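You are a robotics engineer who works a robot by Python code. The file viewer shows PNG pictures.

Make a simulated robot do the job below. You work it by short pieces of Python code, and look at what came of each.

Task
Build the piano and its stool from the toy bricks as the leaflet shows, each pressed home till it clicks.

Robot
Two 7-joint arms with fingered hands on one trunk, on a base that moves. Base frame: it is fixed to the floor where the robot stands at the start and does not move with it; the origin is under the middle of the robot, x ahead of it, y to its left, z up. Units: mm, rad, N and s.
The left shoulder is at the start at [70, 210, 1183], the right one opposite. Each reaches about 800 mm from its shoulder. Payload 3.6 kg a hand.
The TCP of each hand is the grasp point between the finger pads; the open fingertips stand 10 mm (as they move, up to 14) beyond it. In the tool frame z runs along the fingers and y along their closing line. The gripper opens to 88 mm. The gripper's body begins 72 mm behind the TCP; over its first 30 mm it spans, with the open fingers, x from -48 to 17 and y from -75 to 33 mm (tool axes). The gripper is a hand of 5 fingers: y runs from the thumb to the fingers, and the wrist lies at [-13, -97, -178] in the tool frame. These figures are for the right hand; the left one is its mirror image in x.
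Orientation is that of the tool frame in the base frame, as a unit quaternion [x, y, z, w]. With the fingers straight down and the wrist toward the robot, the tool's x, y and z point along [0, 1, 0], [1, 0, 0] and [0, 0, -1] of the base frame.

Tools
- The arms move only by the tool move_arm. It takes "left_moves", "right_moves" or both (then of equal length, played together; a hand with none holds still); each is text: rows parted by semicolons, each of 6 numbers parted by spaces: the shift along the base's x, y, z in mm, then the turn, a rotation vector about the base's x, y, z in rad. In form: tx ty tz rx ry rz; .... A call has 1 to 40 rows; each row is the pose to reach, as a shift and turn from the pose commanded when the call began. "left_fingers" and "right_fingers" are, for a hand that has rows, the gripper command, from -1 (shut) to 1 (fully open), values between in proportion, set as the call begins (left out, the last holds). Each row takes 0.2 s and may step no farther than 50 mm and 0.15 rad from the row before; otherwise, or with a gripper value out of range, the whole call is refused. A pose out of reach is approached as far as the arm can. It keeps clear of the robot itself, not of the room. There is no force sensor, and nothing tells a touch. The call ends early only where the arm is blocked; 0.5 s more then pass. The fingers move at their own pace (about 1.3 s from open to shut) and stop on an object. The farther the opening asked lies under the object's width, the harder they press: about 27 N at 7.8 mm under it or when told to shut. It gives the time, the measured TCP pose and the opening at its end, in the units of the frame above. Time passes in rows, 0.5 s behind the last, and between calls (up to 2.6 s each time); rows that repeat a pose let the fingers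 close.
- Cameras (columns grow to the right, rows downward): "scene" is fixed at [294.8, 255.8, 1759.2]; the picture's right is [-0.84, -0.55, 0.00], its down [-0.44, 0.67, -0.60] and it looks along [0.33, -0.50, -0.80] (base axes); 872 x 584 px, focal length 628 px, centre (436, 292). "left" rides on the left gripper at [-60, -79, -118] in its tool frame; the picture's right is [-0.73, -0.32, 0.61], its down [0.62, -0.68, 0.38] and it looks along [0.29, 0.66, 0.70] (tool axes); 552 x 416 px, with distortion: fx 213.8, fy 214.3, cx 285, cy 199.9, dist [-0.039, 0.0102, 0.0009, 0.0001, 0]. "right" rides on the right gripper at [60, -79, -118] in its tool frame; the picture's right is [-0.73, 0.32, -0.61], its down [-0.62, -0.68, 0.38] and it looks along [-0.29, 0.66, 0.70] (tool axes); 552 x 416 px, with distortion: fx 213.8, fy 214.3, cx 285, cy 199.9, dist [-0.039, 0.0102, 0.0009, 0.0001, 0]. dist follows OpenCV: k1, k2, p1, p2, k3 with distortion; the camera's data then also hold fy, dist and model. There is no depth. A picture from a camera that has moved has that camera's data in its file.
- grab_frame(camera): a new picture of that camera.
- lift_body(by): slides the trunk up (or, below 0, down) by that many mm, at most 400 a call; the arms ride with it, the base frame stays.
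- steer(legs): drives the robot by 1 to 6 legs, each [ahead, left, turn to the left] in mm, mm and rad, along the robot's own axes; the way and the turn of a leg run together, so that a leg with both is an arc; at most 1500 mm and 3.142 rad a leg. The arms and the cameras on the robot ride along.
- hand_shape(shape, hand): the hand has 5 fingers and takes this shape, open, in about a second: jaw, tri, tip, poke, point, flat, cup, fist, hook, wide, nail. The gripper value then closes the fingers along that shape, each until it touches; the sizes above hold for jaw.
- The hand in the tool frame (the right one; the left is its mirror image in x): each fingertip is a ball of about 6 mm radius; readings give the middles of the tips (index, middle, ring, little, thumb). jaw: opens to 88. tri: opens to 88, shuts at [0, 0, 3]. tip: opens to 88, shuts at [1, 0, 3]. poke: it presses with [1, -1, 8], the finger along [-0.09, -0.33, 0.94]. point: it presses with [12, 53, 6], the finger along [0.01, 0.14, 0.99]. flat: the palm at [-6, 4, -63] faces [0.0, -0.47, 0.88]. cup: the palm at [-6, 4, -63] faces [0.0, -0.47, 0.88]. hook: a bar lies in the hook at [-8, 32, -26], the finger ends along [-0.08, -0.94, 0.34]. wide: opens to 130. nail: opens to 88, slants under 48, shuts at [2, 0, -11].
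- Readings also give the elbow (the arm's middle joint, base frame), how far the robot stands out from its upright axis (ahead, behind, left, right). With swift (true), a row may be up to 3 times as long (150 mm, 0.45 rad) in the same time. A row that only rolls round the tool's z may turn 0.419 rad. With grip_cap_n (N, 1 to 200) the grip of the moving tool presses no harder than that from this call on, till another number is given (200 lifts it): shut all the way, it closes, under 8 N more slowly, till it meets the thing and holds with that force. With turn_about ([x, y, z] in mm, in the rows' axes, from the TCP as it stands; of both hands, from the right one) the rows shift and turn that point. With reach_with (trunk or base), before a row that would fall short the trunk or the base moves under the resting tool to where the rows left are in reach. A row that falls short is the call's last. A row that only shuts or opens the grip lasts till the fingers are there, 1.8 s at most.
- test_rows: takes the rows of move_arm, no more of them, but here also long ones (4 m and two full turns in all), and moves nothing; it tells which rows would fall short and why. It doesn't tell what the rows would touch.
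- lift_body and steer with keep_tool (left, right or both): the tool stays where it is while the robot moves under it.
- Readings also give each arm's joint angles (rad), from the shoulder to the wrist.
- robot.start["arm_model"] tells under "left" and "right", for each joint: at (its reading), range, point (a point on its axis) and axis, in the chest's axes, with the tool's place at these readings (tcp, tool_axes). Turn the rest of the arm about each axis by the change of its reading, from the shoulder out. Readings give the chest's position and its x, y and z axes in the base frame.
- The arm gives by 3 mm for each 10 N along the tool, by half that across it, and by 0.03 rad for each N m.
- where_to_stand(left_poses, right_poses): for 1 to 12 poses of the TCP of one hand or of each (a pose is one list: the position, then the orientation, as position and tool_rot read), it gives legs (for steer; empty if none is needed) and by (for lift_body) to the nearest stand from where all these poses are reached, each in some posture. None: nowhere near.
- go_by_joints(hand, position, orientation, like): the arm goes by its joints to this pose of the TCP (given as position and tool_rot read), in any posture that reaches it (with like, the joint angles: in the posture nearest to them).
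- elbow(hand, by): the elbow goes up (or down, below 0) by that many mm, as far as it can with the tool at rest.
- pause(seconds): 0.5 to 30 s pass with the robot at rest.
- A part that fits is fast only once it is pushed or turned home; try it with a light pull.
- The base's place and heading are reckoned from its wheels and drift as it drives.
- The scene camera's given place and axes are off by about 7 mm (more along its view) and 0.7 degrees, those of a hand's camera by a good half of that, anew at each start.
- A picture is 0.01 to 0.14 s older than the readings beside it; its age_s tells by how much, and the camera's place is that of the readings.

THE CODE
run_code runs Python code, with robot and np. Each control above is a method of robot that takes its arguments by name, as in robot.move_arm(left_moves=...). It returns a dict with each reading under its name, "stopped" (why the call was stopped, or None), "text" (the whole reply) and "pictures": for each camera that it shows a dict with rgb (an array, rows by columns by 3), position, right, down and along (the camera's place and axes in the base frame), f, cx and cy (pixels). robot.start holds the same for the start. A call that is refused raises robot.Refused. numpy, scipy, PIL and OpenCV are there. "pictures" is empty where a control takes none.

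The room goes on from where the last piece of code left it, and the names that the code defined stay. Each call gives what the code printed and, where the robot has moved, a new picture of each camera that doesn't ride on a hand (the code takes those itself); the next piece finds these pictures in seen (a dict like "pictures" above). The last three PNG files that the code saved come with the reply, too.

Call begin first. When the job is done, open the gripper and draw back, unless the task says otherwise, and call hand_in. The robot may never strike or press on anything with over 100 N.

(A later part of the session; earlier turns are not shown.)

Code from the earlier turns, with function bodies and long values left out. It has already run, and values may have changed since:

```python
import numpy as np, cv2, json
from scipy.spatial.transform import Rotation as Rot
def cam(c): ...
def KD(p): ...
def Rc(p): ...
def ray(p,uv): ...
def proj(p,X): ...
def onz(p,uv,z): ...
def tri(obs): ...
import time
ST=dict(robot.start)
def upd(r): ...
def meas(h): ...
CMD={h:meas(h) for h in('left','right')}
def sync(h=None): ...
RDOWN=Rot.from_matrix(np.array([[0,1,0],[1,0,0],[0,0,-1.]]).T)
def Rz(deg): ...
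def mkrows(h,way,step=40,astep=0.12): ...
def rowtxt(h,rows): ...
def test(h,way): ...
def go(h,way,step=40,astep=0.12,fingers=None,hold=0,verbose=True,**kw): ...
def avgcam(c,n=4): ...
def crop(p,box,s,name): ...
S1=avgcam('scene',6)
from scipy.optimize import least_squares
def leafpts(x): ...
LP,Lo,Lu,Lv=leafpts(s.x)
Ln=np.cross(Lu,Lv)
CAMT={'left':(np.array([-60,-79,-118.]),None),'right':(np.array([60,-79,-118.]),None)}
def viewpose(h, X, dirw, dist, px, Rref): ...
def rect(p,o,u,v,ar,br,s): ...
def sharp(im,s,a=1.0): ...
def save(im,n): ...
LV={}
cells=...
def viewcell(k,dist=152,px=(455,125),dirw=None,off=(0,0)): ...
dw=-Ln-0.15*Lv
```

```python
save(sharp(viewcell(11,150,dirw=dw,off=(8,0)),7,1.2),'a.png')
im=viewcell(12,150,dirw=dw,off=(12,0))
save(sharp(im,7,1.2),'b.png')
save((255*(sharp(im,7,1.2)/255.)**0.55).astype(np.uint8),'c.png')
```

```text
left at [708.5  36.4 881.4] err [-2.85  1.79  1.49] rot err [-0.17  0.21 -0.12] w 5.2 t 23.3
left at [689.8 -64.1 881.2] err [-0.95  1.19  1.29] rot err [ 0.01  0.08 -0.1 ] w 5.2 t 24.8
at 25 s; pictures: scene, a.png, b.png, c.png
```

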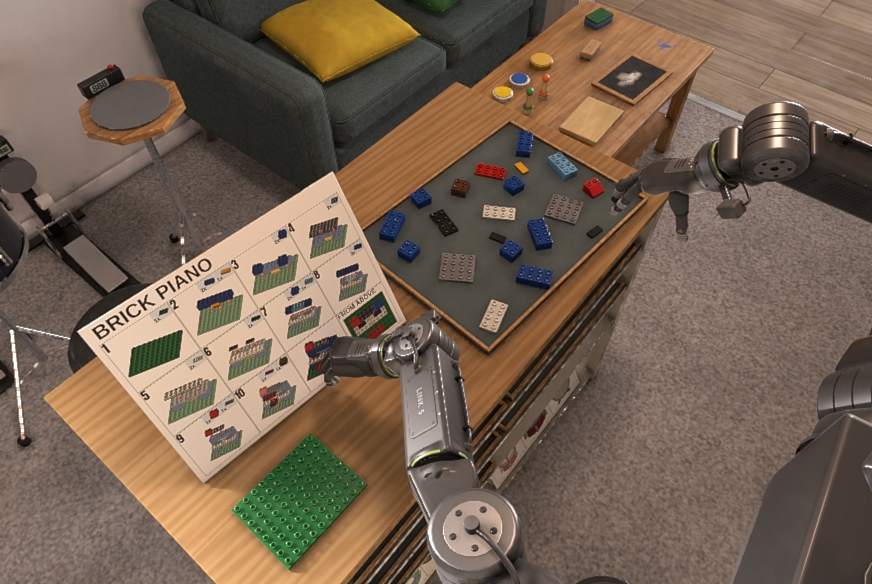

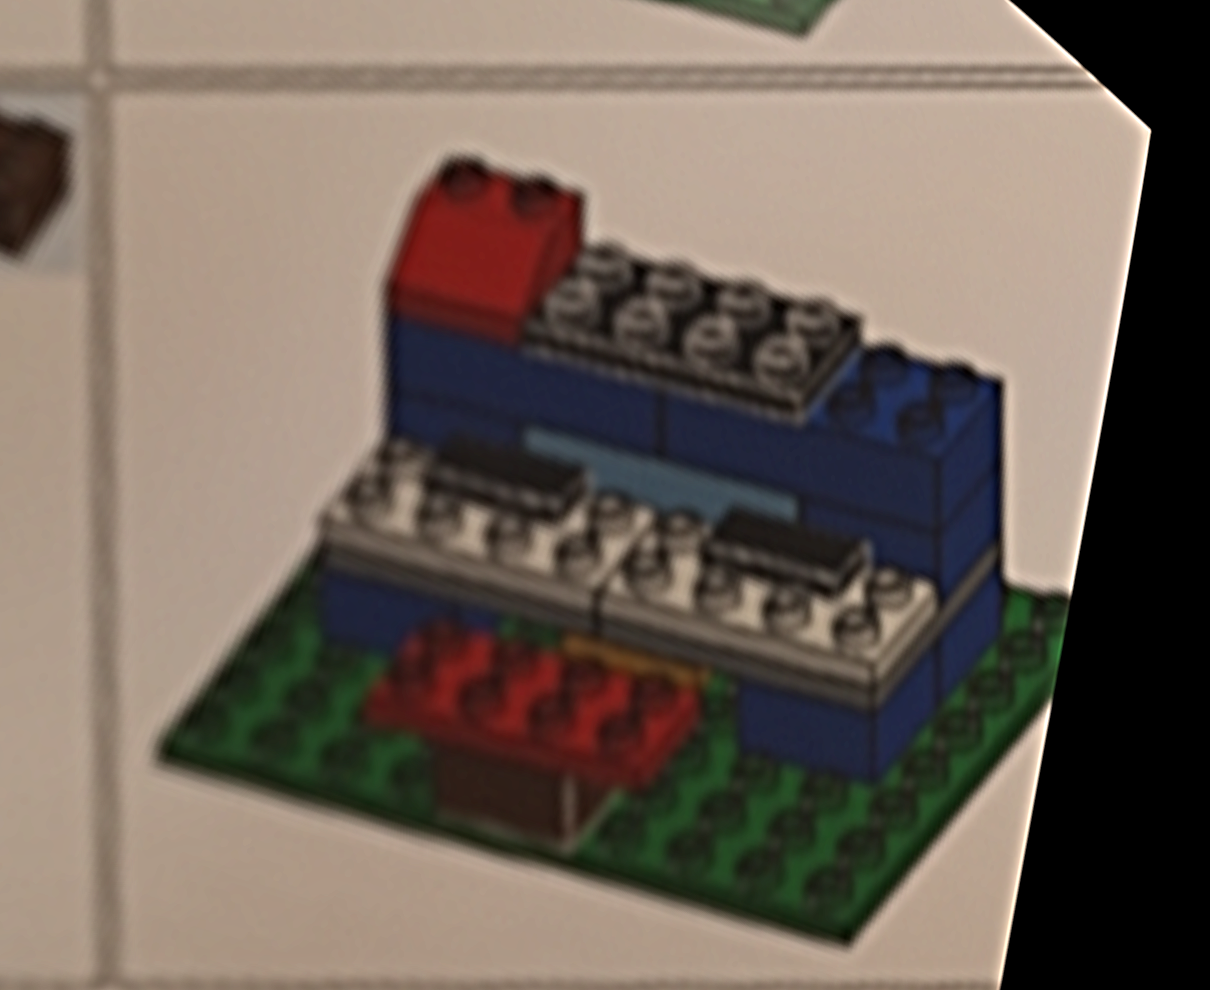

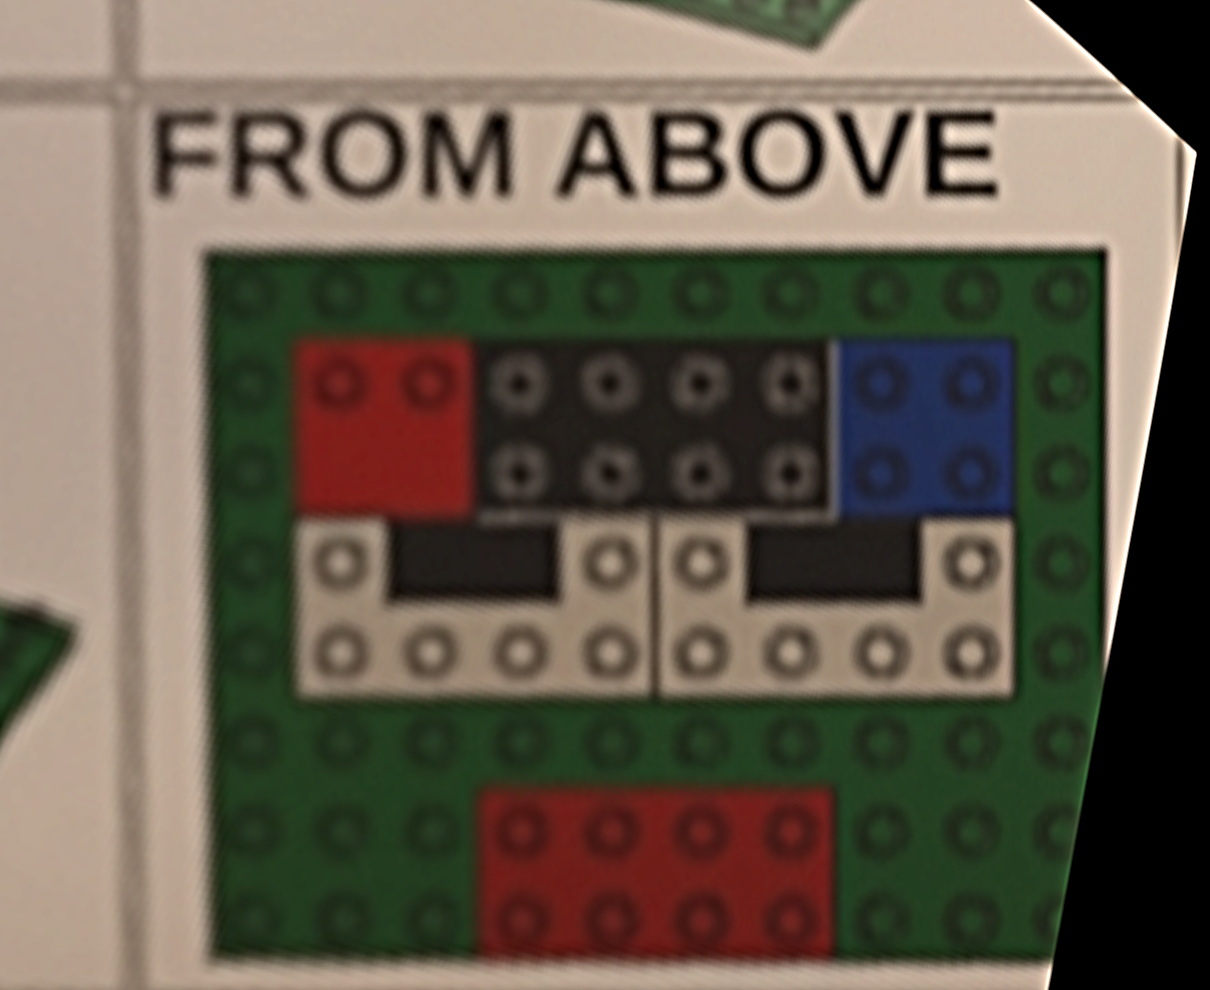

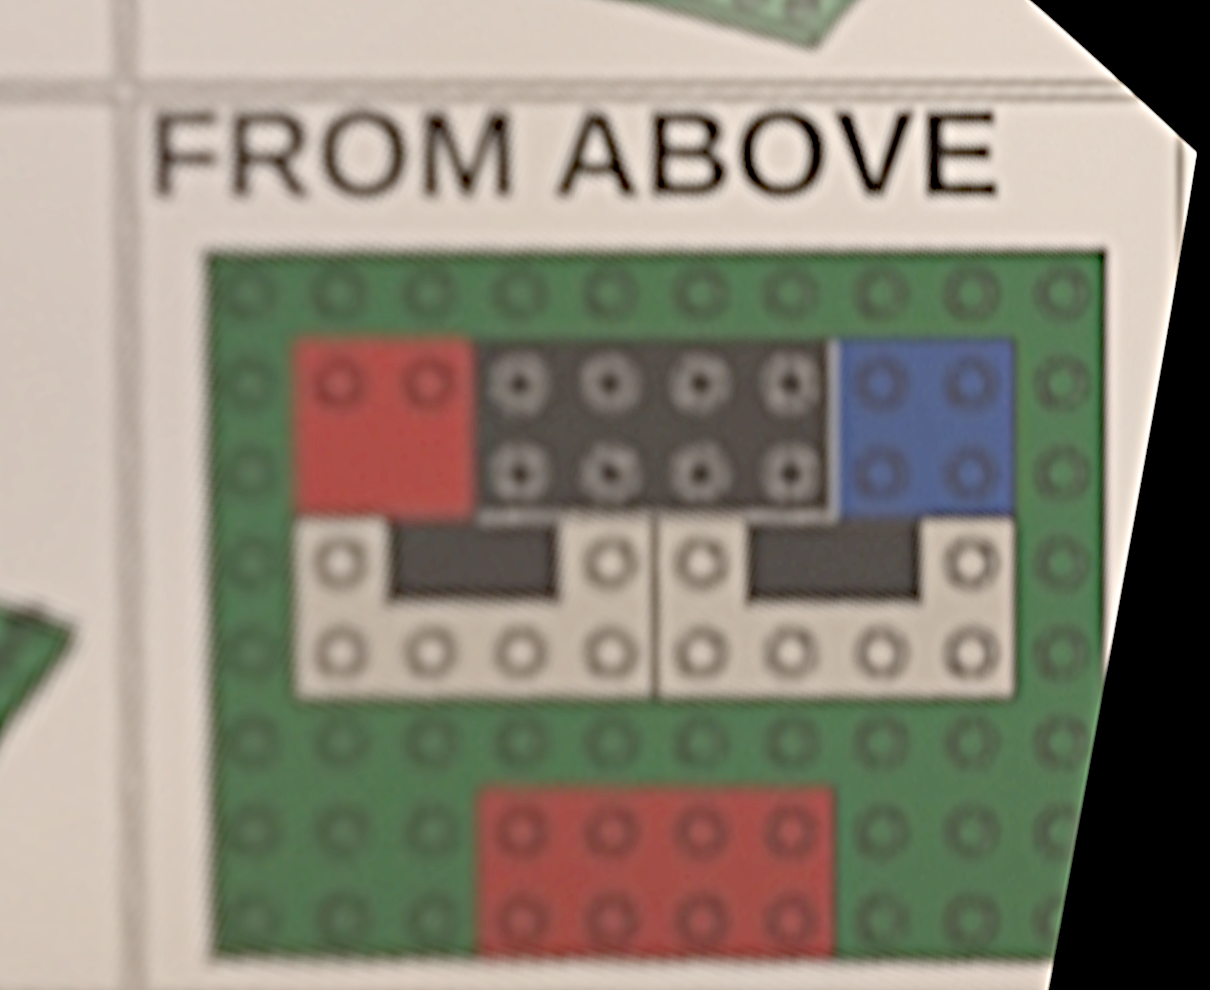

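```python
import pickle
pickle.dump(LV,open('leaflet.pkl','wb'))
go('left',[((640,-40,940),None),((620,150,930),Rz(-8)*RDOWN)],hold=2)
p=avgcam('left',4)
crop(p,(0,0,552,416),2.5,'a.png')
print(ST['text'])
```

```text
left at [617.8 150.8 932.3] err [-2.2  0.8  2.3] rot err [ 0.08 -0.09  0.13] w 5.2 t 27.7
clock: 27.7
left_position: [617.8, 150.8, 932.3]
left_tool_rot: [0.754, 0.657, 0.001, 0.0]
left_grip_width: 5.2
left_shape: jaw
left_fingertips: [[-5.0, 9.5, 4.3], [8.8, 8.9, 3.1], [23.1, 10.1, -0.3], [35.7, 11.1, -9.4], [-0.3, -10.0, 2.8]]
left_joint angles: [1.573, 0.684, -1.822, 1.595, 0.998, -0.908, 1.035]
left_elbow: [327.2, 381.4, 1183.5]
right_position: [380.3, -401.0, 1106.8]
right_tool_rot: [0.707, 0.707, 0.0, -0.001]
right_grip_width: 87.5
right_shape: jaw
right_fingertips: [[5.3, 48.7, 2.2], [-9.7, 50.3, 2.7], [-22.9, 49.7, -0.1], [-36.5, 48.0, -16.2], [-0.5, -50.0, 1.4]]
right_joint angles: [-1.012, 1.342, 1.461, 2.26, 1.463, -1.407, 0.468]
right_elbow: [35.2, -514.1, 1165.8]
left joints allow a turn about the tool's z of: [1.571, -1.571]
trunk travel left (down, up): [-719.0, 221.0]
robot x, y, heading: [1.7, -0.8, -0.002]
stands out: [663.0, 267.0, 454.0, 580.0]
chest position: [2.7, -0.4, 1190.2]
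chest axes: [[1.0, 0.0, -0.0023], [0.0, 1.0, 0.0009], [0.0023, -0.0009, 1.0]]
at 28 s; pictures: scene, a.png
```

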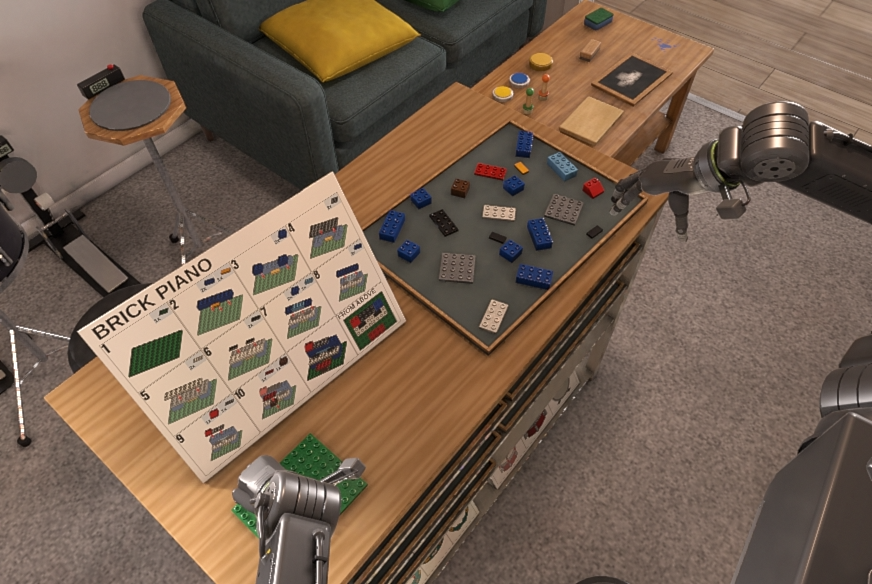

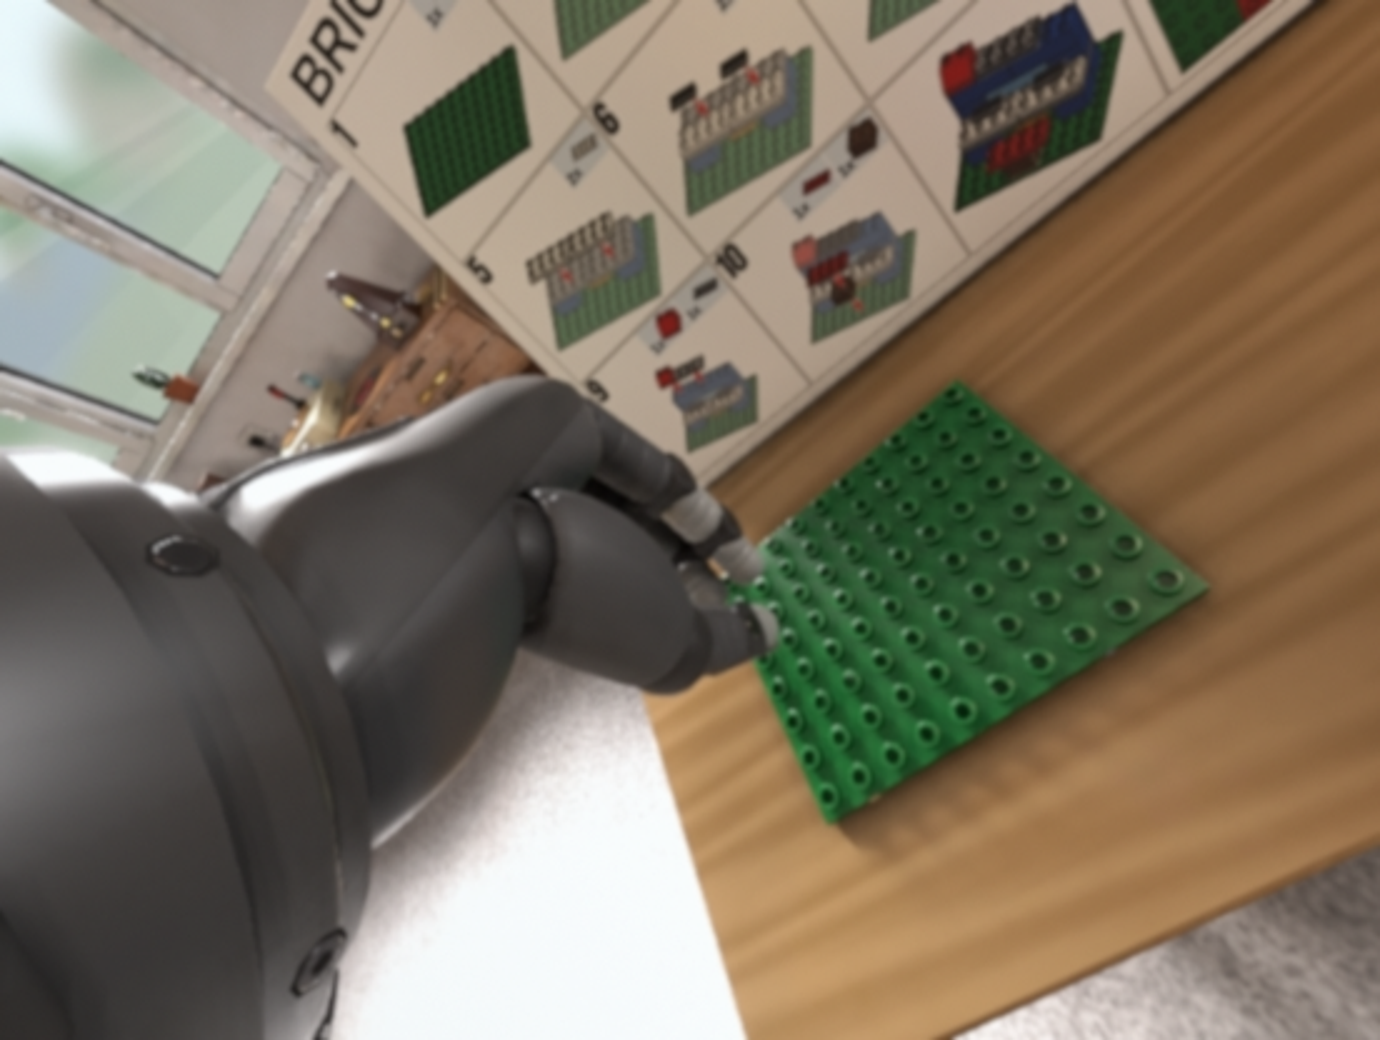

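```python
def shot(h,n=3):
    r=None; ims=[]
    for _ in range(n):
        r=robot.grab_frame(camera=h); ims.append(r['pictures'][h]['rgb'].astype(np.float32))
    p=dict(r['pictures'][h]); p['rgb']=np.mean(ims,0).round().astype(np.uint8); p['name']=h
    if h!='scene':
        src=r if h+'_position' in r else ST
        p['tcp']=np.array(src[h+'_position'],float); p['q']=Rot.from_quat(src[h+'_tool_rot']); p['cmd']=CMD[h]
        p['tips']=np.array(src[h+'_fingertips'],float); p['joints']=np.array(src[h+'_joint angles']); p['w']=src[h+'_grip_width']
    return p
def Rx(d): return Rot.from_euler('x',d,degrees=True)
def Ry(d): return Rot.from_euler('y',d,degrees=True)
r=robot.grab_frame(camera='left'); print([k for k in r.keys()])
CALL=[]
poses=[((620,150,930),Rz(-8)),((640,170,890),Rz(-8)),((640,130,880),Rz(-8)),((600,170,900),Rz(-35)),((620,170,900),Rz(-60)),((640,160,910),Rz(-80)),
       ((660,170,900),Rz(20)),((660,160,910),Rz(-8)*Ry(-20)),((610,170,920),Rz(-8)*Ry(12)),((630,160,920),Rz(-8)*Rx(20)),((630,170,920),Rz(-8)*Rx(-20)),((600,140,990),Rz(-20))]
for P,Q in poses:
    t=test('left',[(P,Q*RDOWN)])
    if not t.startswith('every'): print(P,t[:200]); continue
    go('left',[(P,Q*RDOWN)],hold=2,verbose=False)
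    p=shot('left'); CALL.append(p)
    print(p['tcp']-p['cmd'][0],np.degrees((p['q']*p['cmd'][1].inv()).as_rotvec()),'| cam in meas',p['q'].inv().apply(p['position']-p['tcp']),'cam in cmd',p['cmd'][1].inv().apply(p['position']-p['cmd'][0]),
      np.degrees(Rot.from_matrix(p['q'].inv().as_matrix()@Rc(p)@CAMT['left'][1].T).as_rotvec()),np.degrees(Rot.from_matrix(p['cmd'][1].inv().as_matrix()@Rc(p)@CAMT['left'][1].T).as_rotvec()))
def mosaic(ims,nc):
    h=max(i.shape[0] for i in ims);w=max(i.shape[1] for i in ims);nr=-(-len(ims)//nc)
    M=np.zeros((nr*h,nc*w,3),np.uint8)
    for k,i in enumerate(ims): M[k//nc*h:k//nc*h+i.shape[0],k%nc*w:k%nc*w+i.shape[1]]=i
    return M
save(mosaic([p['rgb'][:,150:] for p in CALL],4),'a.png')
```

```text
['stopped', 'text', 'taken', 'pictures']
[-2.2  0.8  2.3] [ 0.08 -0.09  0.13] | cam in meas [ -61.    -77.3  -116.59] cam in cmd [ -60.87  -79.6  -118.7 ] [ 0.01  0.07 -0.08] [-0.06  0.16 -0.22]
[-2.3  2.6  0.9] [ 0.08 -0.09  0.13] | cam in meas [ -60.93  -79.03 -118.3 ] cam in cmd [ -59.04  -81.68 -119.  ] [-0.06  0.07  0.  ] [-0.14  0.16 -0.13]
[-1.9  1.9  0.8] [ 0.06 -0.25  0.21] | cam in meas [ -60.7   -77.27 -119.12] cam in cmd [ -59.57  -79.68 -119.5 ] [ 0.11  0.12 -0.06] [-0.12  0.22 -0.27]
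[-1.1  1.6  1.5] [-0.15 -0.21  0.18] | cam in meas [ -60.78  -77.91 -118.64] cam in cmd [ -60.34  -80.07 -119.8 ] [-0.08  0.21  0.06] [-0.34  0.2  -0.12]
[-3.6  1.4  1.6] [-0.17  0.19 -0.09] | cam in meas [ -58.6   -77.61 -116.31] cam in cmd [ -60.38  -80.82 -118.1 ] [-0.05  0.12  0.03] [-0.1  -0.13  0.12]
[-2.5  1.1  1.1] [0.1  0.12 0.1 ] | cam in meas [ -58.7   -78.52 -117.62] cam in cmd [ -60.89  -79.68 -119.  ] [-0.02  0.03 -0.07] [ 0.11 -0.07 -0.17]
[-1.5  1.  -0.6] [-0.16 -0.03 -0.05] | cam in meas [ -61.83  -78.87 -118.89] cam in cmd [ -59.98  -79.93 -118.5 ] [ 0.03 -0.04 -0.15] [ 0.06 -0.2  -0.11]
[-2.8  0.7  1.3] [-0.11  0.16 -0.18] | cam in meas [ -59.7   -78.27 -118.59] cam in cmd [ -58.85  -80.34 -121.19] [-0.07  0.05 -0.11] [ 0.07 -0.13  0.01]
[-1.6  2.   0.5] [ 0.06 -0.04  0.08] | cam in meas [ -60.76  -79.07 -119.78] cam in cmd [ -59.23  -80.96 -119.79] [0.   0.08 0.09] [-0.03  0.12 -0.01]
[-1.8  1.   1.1] [-0.08  0.11 -0.05] | cam in meas [ -60.11  -77.98 -117.88] cam in cmd [ -58.73  -79.84 -118.86] [ 0.03  0.07 -0.07] [ 0.1  -0.03  0.01]
[-1.2  1.3  1.4] [-0.09 -0.11 -0.13] | cam in meas [ -59.69  -78.59 -117.52] cam in cmd [ -58.72  -80.28 -119.2 ] [-0.04  0.1   0.05] [-0.11  0.02  0.21]
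[-2.   1.6  0.8] [-0.12 -0.23 -0.04] | cam in meas [ -60.25  -78.33 -117.51] cam in cmd [ -59.29  -81.33 -118.  ] [-0.02  0.08 -0.1 ] [-0.27  0.04 -0.06]
at 46 s; pictures: scene, a.png
```

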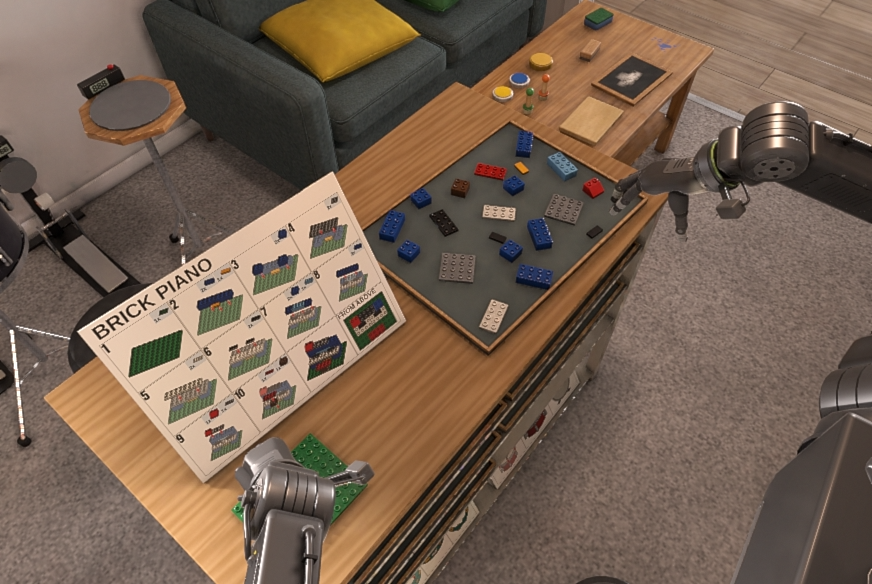

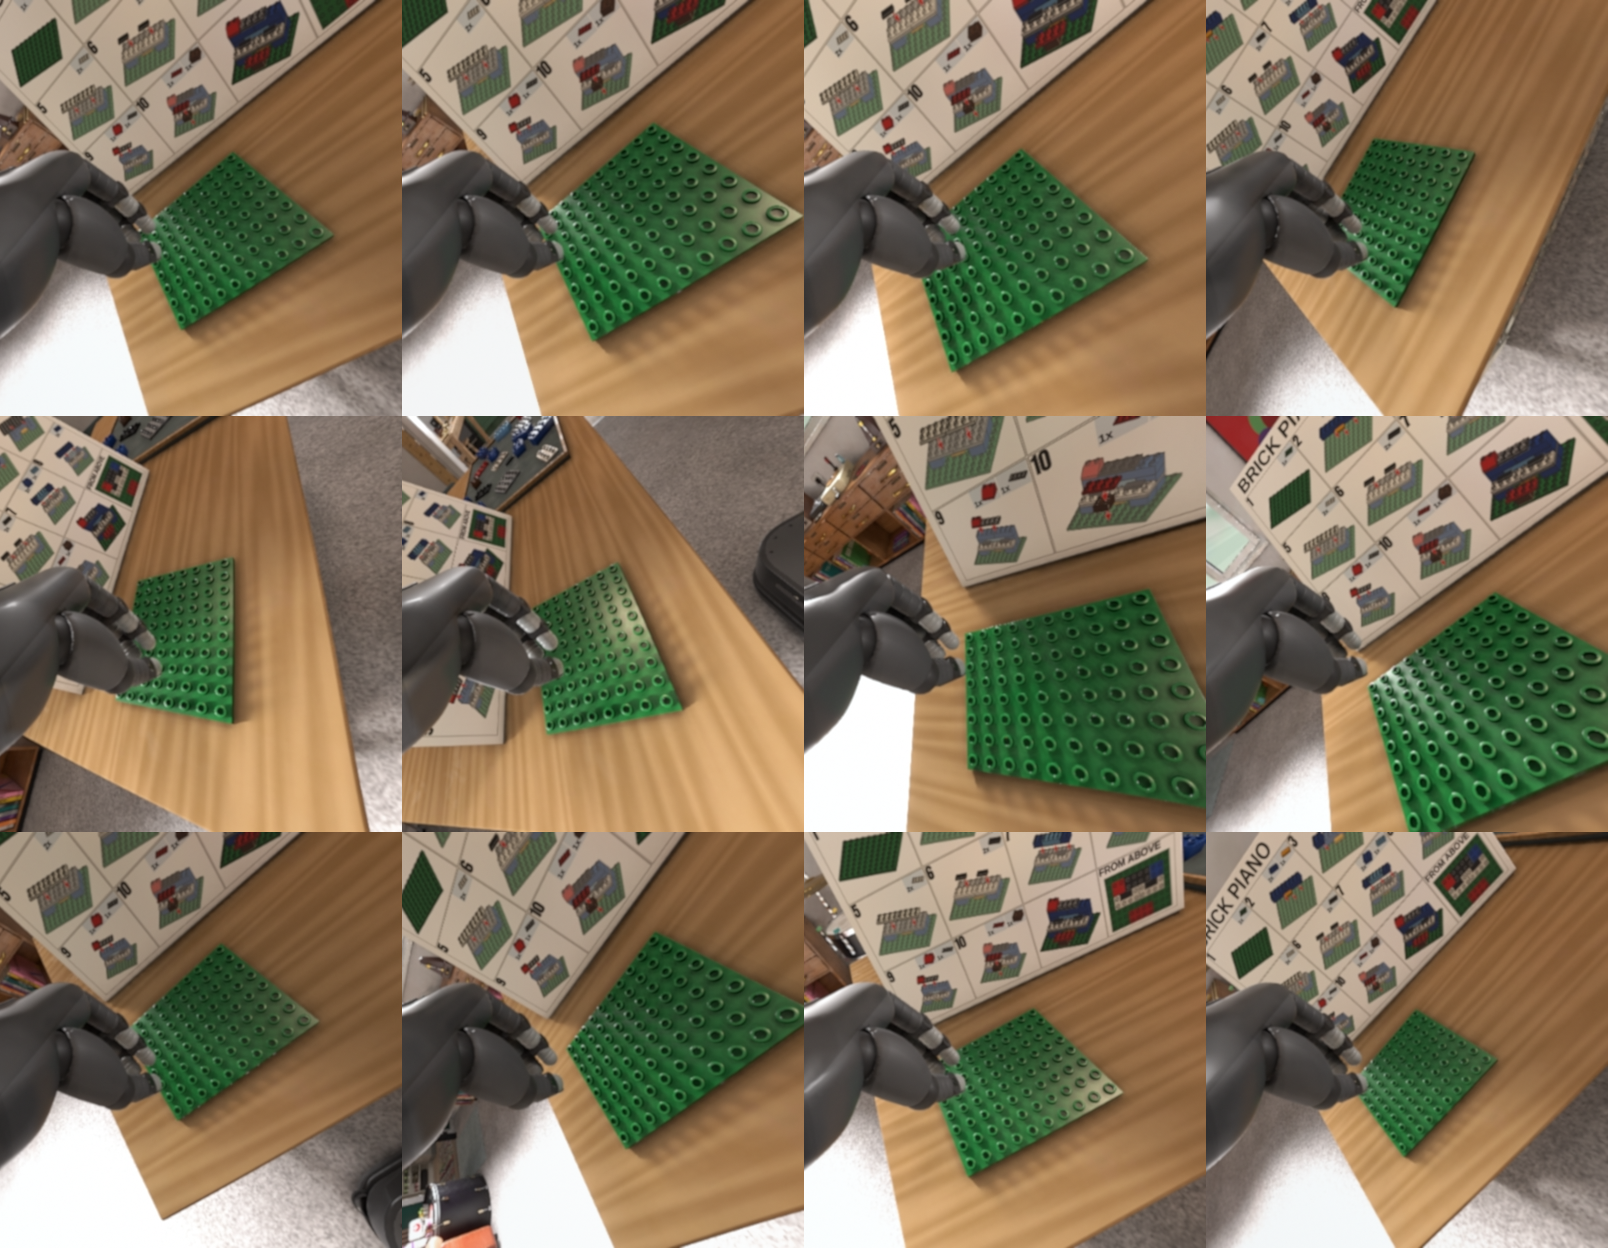

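```python
print(tri([(CALL[0],(150+233,152)),(CALL[1],(150+653-402,123)),(CALL[3],(150+1473-1206,151)),(CALL[6],(150+1143-804,589-416)),(CALL[4],(150+232,558-416))]))
print(tri([(CALL[0],(150+183,328)),(CALL[1],(150+594-402,340)),(CALL[6],(150+969-804,768-416)),(CALL[7],(150+1410-1206,829-416))]))
ex=np.array([0,-1,0.]);ey=np.array([1,0,0.])
ims=[rect(CALL[k],np.array([0,0,848.]),ex,ey,(-205,0),(545,720),4) for k in (1,6,7,5)]
save(mosaic(ims,2),'a.png')
```

```text
(array([574.5 ,  98.99, 952.99]), [31.4, 15.1, 51.7, 60.3, 53.6])
(array([584.78, 201.95, 825.9 ]), [2.6, 3.2, 1.5, 4.1])
at 46 s; pictures: a.png
```

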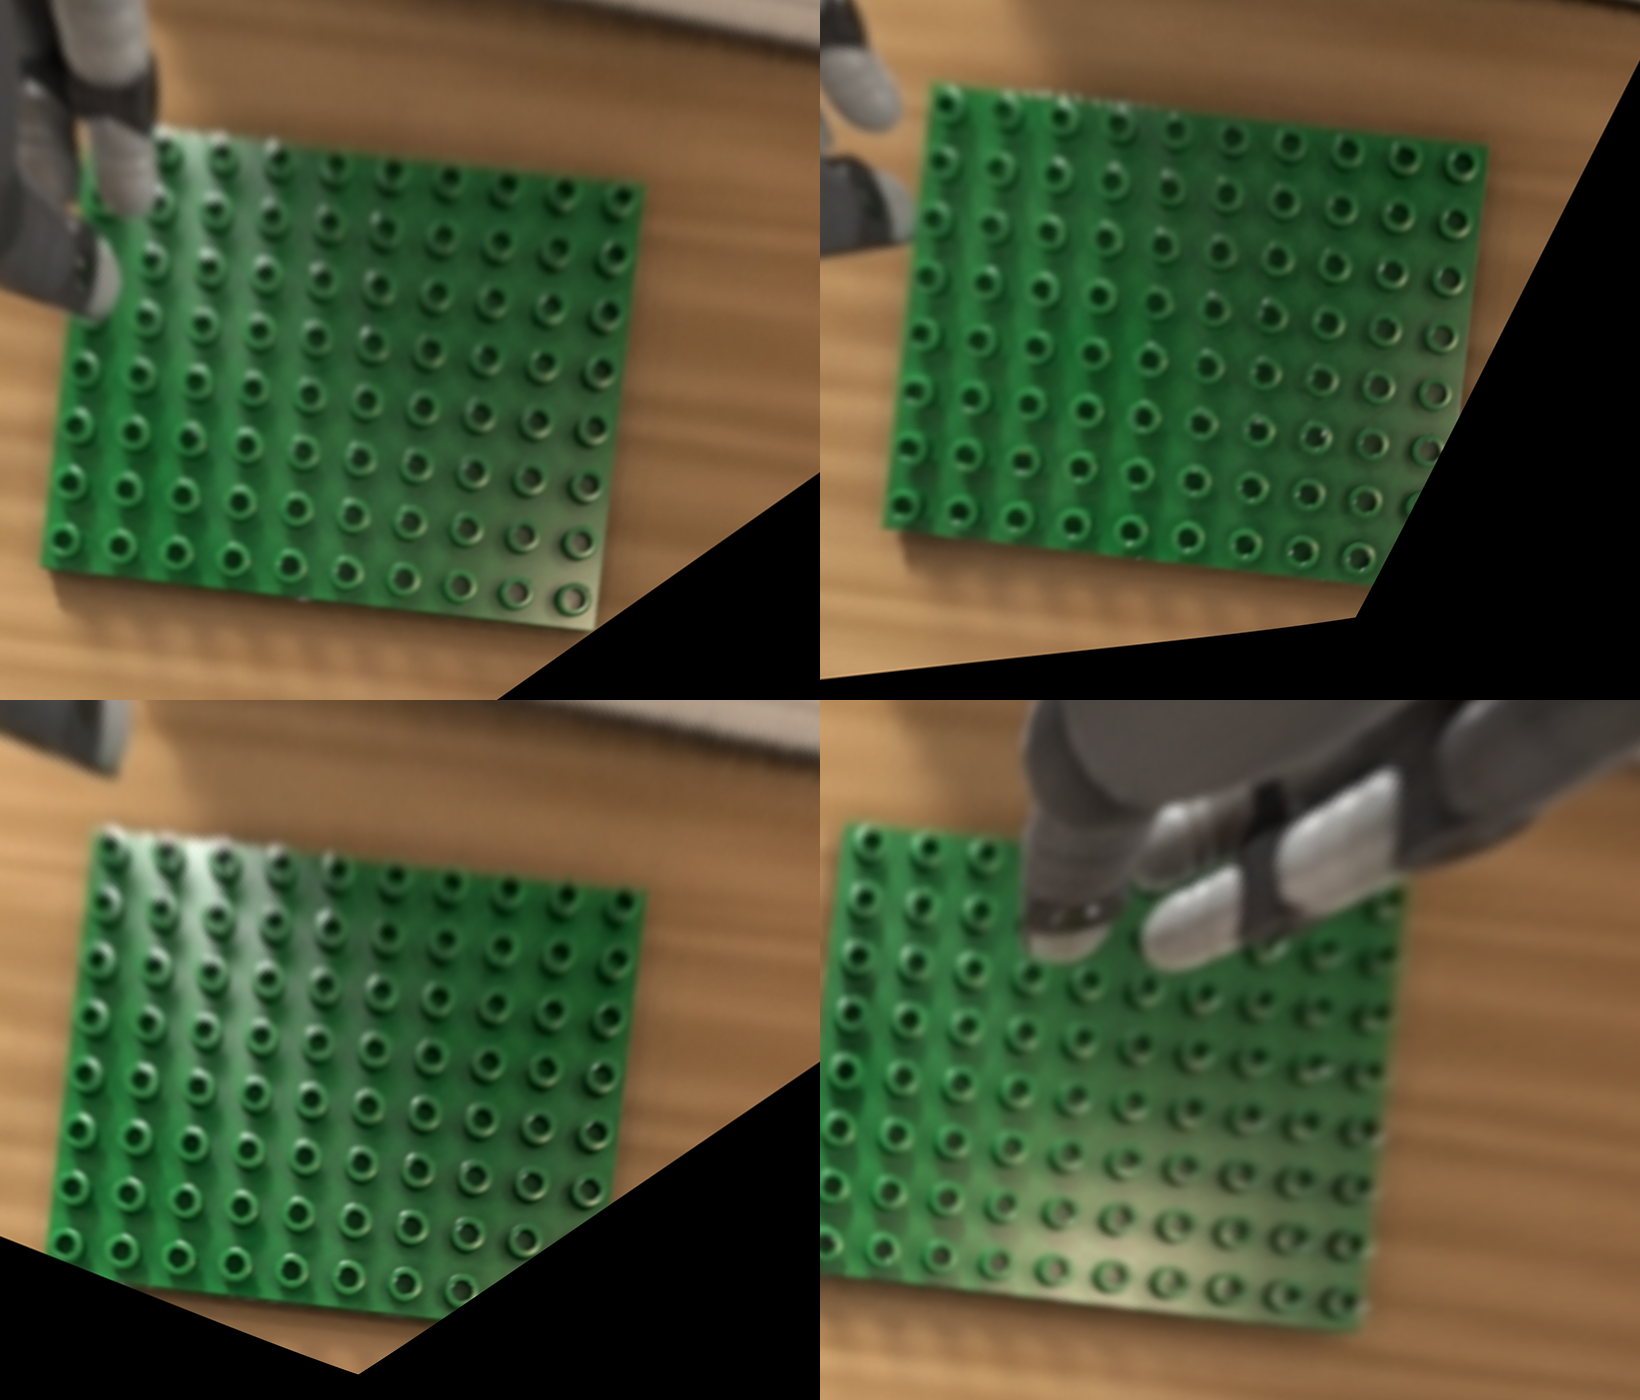

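```python
class T:
    def __init__(s,R=np.eye(3),t=np.zeros(3)):
        s.R=R.as_matrix() if isinstance(R,Rot) else np.array(R,float); s.t=np.array(t,float)
    def __mul__(s,o): return T(s.R@o.R,s.R@o.t+s.t)
    def __call__(s,X): return np.asarray(X,float)@s.R.T+s.t
    def inv(s): return T(s.R.T,-s.R.T@s.t)
    @property
    def q(s): return Rot.from_matrix(s.R)
    def vec(s): return np.r_[s.t,np.degrees(s.q.as_rotvec())]
    def __repr__(s): return f'T(t={s.t}, ypr={s.q.as_euler("ZYX",degrees=True)})'
def TV(v): return T(Rot.from_rotvec(np.radians(v[3:6])),v[:3])
def orth(R): u,_,v=np.linalg.svd(R); return u@v
def Tcam(p): return T(orth(Rc(p)),p['position'])
def withpose(p,Tc):
    q=dict(p); q['position']=Tc.t; q['right'],q['down'],q['along']=Tc.R.T; return q
def pj(p,Xc):
    K,D=KD(p); x=Xc[...,0]/Xc[...,2]; y=Xc[...,1]/Xc[...,2]
    r2=x*x+y*y; f=1+D[0]*r2+D[1]*r2*r2
    return np.stack([K[0,0]*(x*f+2*D[2]*x*y+D[3]*(r2+2*x*x))+K[0,2],K[1,1]*(y*f+D[2]*(r2+2*y*y)+2*D[3]*x*y)+K[1,2]],-1)
PITCH=16.;HS=4.0
GRID=np.array([(16*c+8,16*r+8,HS) for r in range(8) for c in range(10)],float)
def ringtpl(s):
    n=int(5.5*s); y,x=np.mgrid[-n:n+1,-n:n+1]/s; r=np.hypot(x,y)
    a=(r<2.6).astype(np.float32); b=((r>3.2)&(r<4.6)).astype(np.float32)
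    return cv2.GaussianBlur(b/b.sum()-a/a.sum(),(0,0),0.4*s)
def findstuds(p,Tcb,pts=GRID,win=5,thr=0.12):
    # Tcb: camera pose in plate frame
    s=4; q=withpose(p,Tcb); x0,x1,y0,y1=-12,172,-12,140
    im=rect(q,np.array([0,0,HS]),np.array([1.,0,0]),np.array([0,1.,0]),(x0,x1),(y0,y1),s).astype(np.float32)
    g=np.log(np.minimum(im[...,1],150)+15); sc=cv2.filter2D(g,-1,ringtpl(s))
    green=((im[...,1]>im[...,0]*1.08)&(im[...,1]>im[...,2]*1.15)&(im[...,1]>8)).astype(np.float32)
    gf=cv2.blur(green,(10*s,10*s)); out=[]
    for X in pts:
        u=int(round((X[0]-x0)*s)); v=int(round((y1-X[1])*s)); w=int(win*s)
        sub=sc[v-w:v+w+1,u-w:u+w+1]; j,i=np.unravel_index(sub.argmax(),sub.shape)
        if min(i,j)==0 or max(i,j)==2*w or sub[j,i]<thr or gf[v-w+j,u-w+i]<0.9: continue
        di=0.5*(sub[j,i-1]-sub[j,i+1])/(sub[j,i-1]-2*sub[j,i]+sub[j,i+1]); dj=0.5*(sub[j-1,i]-sub[j+1,i])/(sub[j-1,i]-2*sub[j,i]+sub[j+1,i])
        Y=np.array([x0+(u-w+i+di)/s,y1-(v-w+j+dj)/s,HS])
        out.append((X,pj(p,Tcb.inv()(Y)),sub[j,i]))
    return out
def pnp(p,Tcb,obs):
    X=np.array([o[0] for o in obs]);U=np.array([o[1] for o in obs])
    f=lambda v:(pj(p,(Tcb*TV(v)).inv()(X))-U).ravel()
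    s=least_squares(f,np.zeros(6),loss='soft_l1',f_scale=0.3)
    return Tcb*TV(s.x),np.median(np.abs(s.fun))*1.48
def locplate(p,Tcb,pts=GRID,win=6):
    for w in (win,2.5,1.5):
        obs=findstuds(p,Tcb,pts,w); Tcb,e=pnp(p,Tcb,obs)
    return Tcb,obs,e
p=CALL[1]
def r2w(u,v): return np.array([720-v/4,205-u/4,848.])
Wp=np.array([r2w(63,540),r2w(573,600),r2w(622,197),r2w(223,155)]); U=pj(p,Tcam(p).inv()(Wp))
X=np.array([(8,8,HS),(152,8,HS),(152,120,HS),(40,120,HS)],float)
K,D=KD(p); ok,rv,tv=cv2.solvePnP(X,U,K,D,flags=cv2.SOLVEPNP_IPPE)
Tcb=T(Rot.from_rotvec(rv.ravel()),tv.ravel()).inv(); TB=Tcam(p)*Tcb.inv(); print(TB)
for p in CALL:
    Tcb,obs,e=locplate(p,TB.inv()*Tcam(p),win=7); p['Tcb']=Tcb;p['obs']=obs
    print(len(obs),round(e,2),Tcam(p)*Tcb.inv())
```

```text
T(t=[582.56 206.69 822.24], ypr=[-96.91  -1.17   0.87])
67 0.1 T(t=[582.79 204.63 825.65], ypr=[-96.49  -0.7   -0.17])
63 0.12 T(t=[582.11 206.09 825.36], ypr=[-96.6   -0.58   0.04])
60 0.09 T(t=[583.37 206.62 826.  ], ypr=[-96.49  -0.57   0.07])
57 0.1 T(t=[581.47 206.51 825.73], ypr=[-96.62  -0.77   0.18])
53 0.11 T(t=[579.76 208.62 824.27], ypr=[-96.51  -0.8   -0.06])
56 0.15 T(t=[579.28 209.67 824.87], ypr=[-96.48  -1.05  -0.37])
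77 0.14 T(t=[585.39 204.47 825.06], ypr=[-96.57  -0.24   0.45])
65 0.11 T(t=[582.76 206.27 826.51], ypr=[-96.69  -0.5    0.07])
70 0.12 T(t=[582.53 206.13 826.98], ypr=[-96.55  -0.72  -0.13])
70 0.09 T(t=[583.   207.12 824.23], ypr=[-96.55  -0.34   0.09])
57 0.12 T(t=[582.96 205.56 825.89], ypr=[-96.45  -1.02   0.19])
66 0.15 T(t=[581.43 205.43 825.26], ypr=[-96.49  -1.07  -0.08])
at 46 s; pictures: none, as the robot has not moved
```

```python
XN={'left':T(orth(CAMT['left'][1]),[-60,-79,-118]),'right':T(orth(CAMT['right'][1]),[60,-79,-118])}
def toolsrc(p,src):
    if src=='cmd': return T(p['cmd'][1],p['cmd'][0])
    if src=='meas': return T(p['q'],p['tcp'])
    if src=='cam': return Tcam(p)*XN[p['name']].inv()
def handeye(views,h,src,freescale=True,TB0=None,show=True):
    def un(v):
        return XN[h]*TV(v[:6]),T(Rot.from_rotvec(np.radians(v[9:12])).as_matrix()@TB0.R,TB0.t+v[6:9]),(1+v[12]/100 if freescale else 1)
    def f(v):
        X,B,k=un(v); r=[]
        for p in views:
            Tt=B*T(p['Tcb'].R,p['Tcb'].t*k)*X.inv(); Ts=toolsrc(p,src)
            r+=[Tt.t-Ts.t,np.degrees((Tt.q*Ts.q.inv()).as_rotvec())*4]
        return np.concatenate(r+[[v[12]*1e-3]])
    s=least_squares(f,np.zeros(13)); X,B,k=un(s.x); R=s.fun[:-1].reshape(-1,6); R[:,3:]/=4
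    cov=np.linalg.inv(s.jac.T@s.jac)*np.mean(s.fun**2)
    print(src,'X.t',X.t,'dR',s.x[3:6],'B',B,'pitch',16*k,'\n  rms',R.std(0),'sd',np.sqrt(np.diag(cov)))
    if show: print(R)
    return X,B,k
for src in('cmd','meas','cam'):
    handeye(CALL,'left',src,True,TB,show=False)
XL,TB1,_=handeye(CALL,'left','cmd',False,TB)
```

```text
cmd X.t [ -56.65  -77.48 -120.39] dR [-0.42  0.05  0.07] B T(t=[584.62 209.4  825.45], ypr=[-96.41  -0.53  -0.33]) pitch 16.100512242093473 
  rms [0.34 0.31 0.51 0.24 0.23 0.12] sd [0.38 0.35 0.53 0.08 0.06 0.09 0.26 0.26 0.59 0.05 0.05 0.11 0.27]
meas X.t [ -56.12  -77.92 -119.31] dR [-0.43  0.09  0.29] B T(t=[582.4  211.61 825.67], ypr=[-96.55  -0.44  -0.36]) pitch 16.088095465869998 
  rms [0.4  0.56 0.57 0.2  0.16 0.08] sd [0.45 0.43 0.64 0.09 0.08 0.1  0.32 0.31 0.71 0.06 0.06 0.13 0.32]
cam X.t [ -56.15  -76.48 -118.46] dR [-0.44  0.07  0.07] B T(t=[584.12 209.8  826.51], ypr=[-96.35  -0.51  -0.28]) pitch 15.961698728112669 
  rms [0.35 0.64 0.74 0.18 0.17 0.07] sd [0.52 0.49 0.73 0.11 0.09 0.12 0.37 0.36 0.82 0.07 0.07 0.15 0.37]
cmd X.t [ -56.2   -76.98 -119.81] dR [-0.42  0.05  0.07] B T(t=[584.94 209.17 826.18], ypr=[-96.41  -0.53  -0.33]) pitch 16 
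  rms [0.36 0.27 0.57 0.24 0.23 0.12] sd [  0.39   0.36   0.4    0.08   0.06   0.09   0.24   0.25   0.53   0.05   0.05   0.12 325.24]
[[ 0.09 -0.06 -0.28  0.14 -0.27  0.1 ]
 [-0.62  0.79  0.28  0.04 -0.13  0.13]
 [-0.16 -0.29  0.1   0.1  -0.09  0.15]
 [ 0.59 -0.14  1.11 -0.06 -0.12  0.13]
 [-0.21 -0.14  0.2  -0.24  0.25 -0.21]
 [ 0.1   0.04  0.28  0.23  0.07  0.05]
 [ 0.14  0.05 -1.04 -0.42  0.41  0.07]
 [-0.38  0.17 -0.34 -0.22  0.15 -0.01]
 [-0.48 -0.15  0.06  0.1  -0.2  -0.04]
 [ 0.29 -0.   -0.1  -0.34  0.3  -0.14]
 [ 0.42 -0.13  0.59  0.34 -0.09 -0.19]
 [ 0.23 -0.15 -0.87  0.26 -0.37 -0.06]]
at 46 s; pictures: none, as the robot has not moved
```

```python
def bundle(views,h,TB0,X0,freeK=True,freeb=True,src='cmd'):
    n=len(views)
    OB=[(np.array([o[0] for o in p['obs']]),np.array([o[1] for o in p['obs']])) for p in views]
    yaw0=TB0.q.as_euler('ZYX',degrees=True)[0]
    def un(v):
        X=X0*TV(v[:6]); B=T(Rz(yaw0+v[9]),TB0.t+v[6:9])
        q=dict(views[0]); q['f']=213.8+v[10]; q['fy']=214.3+v[10]+v[11]; q['cx']=285+v[12]; q['cy']=199.9+v[13]; q['dist']=np.array([-0.039+v[14]/100,0.0102,0.0009,0.0001,0])
        return X,B,q
    def f(v):
        X,B,q=un(v); r=[]
        for i,p in enumerate(views):
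            d=v[18+6*i:24+6*i]; Tc=B.inv()*toolsrc(p,src)*TV(d)*X
            P=OB[i][0].copy(); hd=(P[:,:2]-Tc.t[:2])/(Tc.t[2]-HS); m=np.linalg.norm(hd,axis=1,keepdims=True)
            P[:,:2]+=hd/np.sqrt(m*m+0.15**2)*v[15]+v[16:18]*0
            r+=[((pj(q,Tc.inv()(P))-OB[i][1])/0.2).ravel(),d[:3]/0.4,d[3:]/0.06]
        r+=[v[10:15]/(5 if freeK else 1e-3),v[15:18]/(2 if freeb else 1e-3)]
        return np.concatenate(r)
    s=least_squares(f,np.zeros(18+6*n),loss='soft_l1')
    X,B,q=un(s.x); D=s.x[18:].reshape(-1,6)
    print('cost',round(s.cost,1),'X.t',X.t,'dR',(XN[h].inv()*X).vec()[3:],B,'K',s.x[10:15],'b',s.x[15],'dev',D.std(0))
    return X,B,q
for fk,fb in((0,0),(0,1),(1,0),(1,1)):
    out=bundle(CALL,'left',TB1,XL,fk,fb)
```

```text
cost 336.0 X.t [ -57.48  -77.35 -119.89] dR [-0.48 -0.43  0.28] T(t=[585.25 209.6  827.13], ypr=[-96.36   0.     0.  ]) K [ 0. -0. -0.  0. -0.] b -1.4056108886157029e-05 dev [0.32 0.35 0.41 0.17 0.11 0.13]
cost 335.6 X.t [ -57.5   -77.46 -119.85] dR [-0.45 -0.46  0.28] T(t=[585.27 209.61 827.22], ypr=[-96.36   0.     0.  ]) K [ 0. -0. -0.  0. -0.] b -0.04749285033521598 dev [0.32 0.34 0.42 0.18 0.11 0.13]
cost 322.9 X.t [ -56.09  -77.2  -120.01] dR [-0.56 -0.32  0.35] T(t=[585.28 209.81 827.42], ypr=[-96.52   0.     0.  ]) K [-1.    0.73 -0.5   1.08 -0.13] b -1.2718929036062706e-05 dev [0.34 0.35 0.47 0.16 0.11 0.12]
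cost 322.5 X.t [ -56.12  -77.42 -120.06] dR [-0.52 -0.34  0.35] T(t=[585.31 209.82 827.52], ypr=[-96.53   0.     0.  ]) K [-0.87  0.74 -0.5   1.09 -0.1 ] b -0.0550609939700641 dev [0.34 0.34 0.47 0.17 0.11 0.12]
at 46 s; pictures: none, as the robot has not moved
```

```python
XL,TB,_=bundle(CALL,'left',TB1,XL,0,0)
XC={'left':XL,'right':XN['right']}
def fixed(p):
    return withpose(p,toolsrc(p,'cmd')*XC[p['name']])
# scene camera: register on baseplate
Tcb=TB.inv()*Tcam(S1)
print(pj(S1,Tcb.inv()(GRID[[0,9,70,79]])), (np.array([(468,903),(901,440),(162,592),(596,168)])+0.5)/6-0.5+[210,410])
Us=(np.array([(468,903),(901,440),(162,592),(596,168)])+0.5)/6-0.5+[210,410]
s=least_squares(lambda v:np.r_[((pj(S1,(Tcam(S1)*TV(v)).inv()(TB(GRID[[0,9,70,79]])))-Us)/0.3).ravel(),v[:3]/5,v[3:]/0.5],np.zeros(6))
print(s.x,s.fun[:8]); TS=Tcam(S1)*TV(s.x); SC=withpose(S1,TS)
p=fixed(CALL[4]); print('table edge',onz(p,(150+290,1),821),onz(p,(150+360,410),821), onz(SC,(350,584),821),onz(SC,(668,193),821))
a2s=lambda u,v:((u+.5)/5-.5+340,(v+.5)/5-.5+100)
parts=dict(b24a=(972,868,19),b24b=(1003,652,19),b24c=(260,612,19),b24d=(925,200,19),b22a=(345,737,19),b22b=(855,735,19),b22c=(405,475,19),b22d=(870,410,19),
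 grey1=(588,833,6),grey2=(1120,540,6),white1=(770,1075,6),white2=(797,560,6),blk=(520,610,6),red=(753,350,6),brown=(603,422,19),lblue=(1113,315,19),slope=(1265,425,15),orange=(908,335,6),t1=(790,683,6),t2=(1273,653,6))
for k,(u,v,z) in parts.items(): print(k,onz(SC,a2s(u,v),823+z))
for uv in((745,1250),(1535,490),(852,105),(115,645)): print('tray',onz(SC,a2s(*uv),833))
```

```text
cost 336.0 X.t [ -57.48  -77.35 -119.89] dR [-0.48 -0.43  0.28] T(t=[585.25 209.6  827.13], ypr=[-96.36   0.     0.  ]) K [ 0. -0. -0.  0. -0.] b -1.4056108886157029e-05 dev [0.32 0.35 0.41 0.17 0.11 0.13]
[[277.31 575.05]
 [350.14 495.06]
 [225.1  522.52]
 [298.31 449.63]] [[287.58 560.08]
 [359.75 482.92]
 [236.58 508.25]
 [308.92 437.58]]
[-1.85  3.75 -5.1  -0.63 -0.83 -0.47] [ 0.31  0.57  0.   -0.22 -0.05 -0.27 -0.34 -0.05]
table edge [ 482.1  -129.82  821.  ] [523.63 255.33 821.  ] [502.74 175.23 821.  ] [ 423.35 -790.6   821.  ]
b24a [ 548.21 -431.59  842.  ]
b24b [ 589.79 -532.76  842.  ]
b24c [ 844.67 -388.8   842.  ]
b24d [ 745.83 -749.85  842.  ]
b22a [ 778.99 -354.58  842.  ]
b22b [ 616.67 -463.75  842.  ]
b22c [ 840.18 -483.02  842.  ]
b22d [ 700.27 -621.43  842.  ]
grey1 [ 681.24 -375.51  829.  ]
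grey2 [ 583.43 -624.47  829.  ]
white1 [ 566.67 -318.29  829.  ]
white2 [ 687.49 -541.94  829.  ]
blk [ 766.08 -456.72  829.  ]
red [ 766.19 -638.13  829.  ]
brown [ 789.16 -553.93  842.  ]
lblue [ 642.59 -729.13  842.  ]
slope [ 560.65 -708.36  838.  ]
orange [ 715.33 -683.09  829.  ]
t1 [ 655.98 -483.16  829.  ]
t2 [ 504.71 -602.7   829.  ]
tray [ 535.32 -248.55  833.  ]
tray [ 453.23 -740.3   833.  ]
tray [ 810.32 -798.92  833.  ]
tray [ 887.53 -349.03  833.  ]
at 46 s; pictures: none, as the robot has not moved
```

```python
AM=robot.start['arm_model']
def rod(a,t):
    K=np.array([[0,-a[2],a[1]],[a[2],0,-a[0]],[-a[1],a[0],0]]); return np.eye(3)+np.sin(t)*K+(1-np.cos(t))*K@K
AMn={h:dict(at=np.array(m['at']),rg=np.array(m['range']),pt=np.array(m['point']),ax=np.array(m['axis'])/np.linalg.norm(m['axis'],axis=1,keepdims=True),tcp=np.array(m['tcp']),R=orth(np.array(m['tool_axes']).T)) for h,m in AM.items()}
def fk(h,q):
    m=AMn[h]; R=np.eye(3);t=np.zeros(3);P=[];A=[]
    for i in range(7):
        P.append(R@m['pt'][i]+t);A.append(R@m['ax'][i])
        Ri=rod(m['ax'][i],q[i]-m['at'][i]); t=R@(m['pt'][i]-Ri@m['pt'][i])+t; R=R@Ri
    return T(R@m['R'],R@m['tcp']+t),np.array(P),np.array(A)
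def ik(h,Tt,q0,margin=0.05,it=60):
    m=AMn[h]; q=np.array(q0,float); lo,hi=m['rg'][:,0]+margin,m['rg'][:,1]-margin; lo=lo.copy(); lo[3]=0.35; q=np.clip(q,lo,hi)
    for _ in range(it):
        Tc,P,A=fk(h,q); e=np.r_[Tt.t-Tc.t,200*cv2.Rodrigues(Tt.R@Tc.R.T)[0].ravel()]
        if np.linalg.norm(e)<0.5: return q
        J=np.vstack([np.cross(A,Tc.t-P).T,200*A.T]); w=np.ones(7)
        for _ in range(3):
            Jw=J*w; dq=w*(Jw.T@np.linalg.solve(Jw@Jw.T+100*np.eye(6),e))
            b=((q<=lo)&(dq<0))|((q>=hi)&(dq>0))
            if not b.any(): break
            w[b]=0
        q=np.clip(q+dq*min(1,0.4/max(1e-9,np.abs(dq).max())),lo,hi)
    return None
SEED={'left':[np.array([1.573,0.684,-1.822,1.595,0.998,-0.908,1.035]),AMn['left']['at']],'right':[np.array([1.573,0.684,1.822,1.595,-0.998,-0.908,-1.035]),AMn['right']['at'],np.array([1.573,0.684,1.822,1.595,0.998,-0.908,1.035])]}
print(fk('left',ST['left_joint angles'])[0].t+ST['chest position'],ST['left_position'])
def yawrange(h,P,base,yaws=range(-120,121,15)):
    C=T(Rz(base[2]),[base[0],base[1],base[3]]).inv(); s=''
    for y in yaws:
        Tt=C*T(Rz(y)*RDOWN,P); s+='#' if any(ik(h,Tt,q0) is not None for q0 in SEED[h]) else ('|' if y==0 else '.')
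    return s
PP={k:onz(SC,a2s(u,v),823+z) for k,(u,v,z) in parts.items()}
t0=time.time()
for base in((0,0,0,1184),(130,-130,-6,1184),(130,-200,-6,1130)):
    print(base)
    for n,P in(('BL',TB((32,96,10))),('BR',TB((128,96,10))),('top',TB((32,96,110))),('front',TB((80,16,10))),('stage',(590,-110,830))): print(' L',yawrange('left',P,base),n)
    for n,P in [('stage',(590,-110,830)),('BR',TB((128,96,10)))]+[(k,PP[k]) for k in('b24c','b24d','b22c','slope','t2','orange')]: print(' R',yawrange('right',P,base),n)
print(time.time()-t0)
```

```text
[596.19 142.23 993.28] [598.0, 141.6, 990.8]
(0, 0, 0, 1184)
 L ....#########.... BL
 L ....########..... BR
 L ....#########.... top
 L .#############... front
 L ...#######....... stage
 R ........|....##.. stage
 R ........|........ BR
 R ........|........ b24c
 R ........|........ b24d
 R ........|........ b22c
 R ........|........ slope
 R ##########....... t2
 R ........|........ orange
(130, -130, -6, 1184)
 L ################. BL
 L ###############.. BR
 L .############.... top
 L #############.... front
 L ##############... stage
 R ........|........ stage
 R ........|........ BR
 R .......##........ b24c
 R ........|........ b24d
 R ........|........ b22c
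 R ############..... slope
 R ##############... t2
 R ...######........ orange
(130, -200, -6, 1130)
 L ..############... BL
 L ##############... BR
 L ..###########.... top
 L ############..... front
 L ##############... stage
 R ........|........ stage
 R ........|........ BR
 R ........##....... b24c
 R ...######........ b24d
 R .....#####....... b22c
 R #############.... slope
 R ################# t2
 R .##########...... orange
53.2419958114624
at 46 s; pictures: none, as the robot has not moved
```

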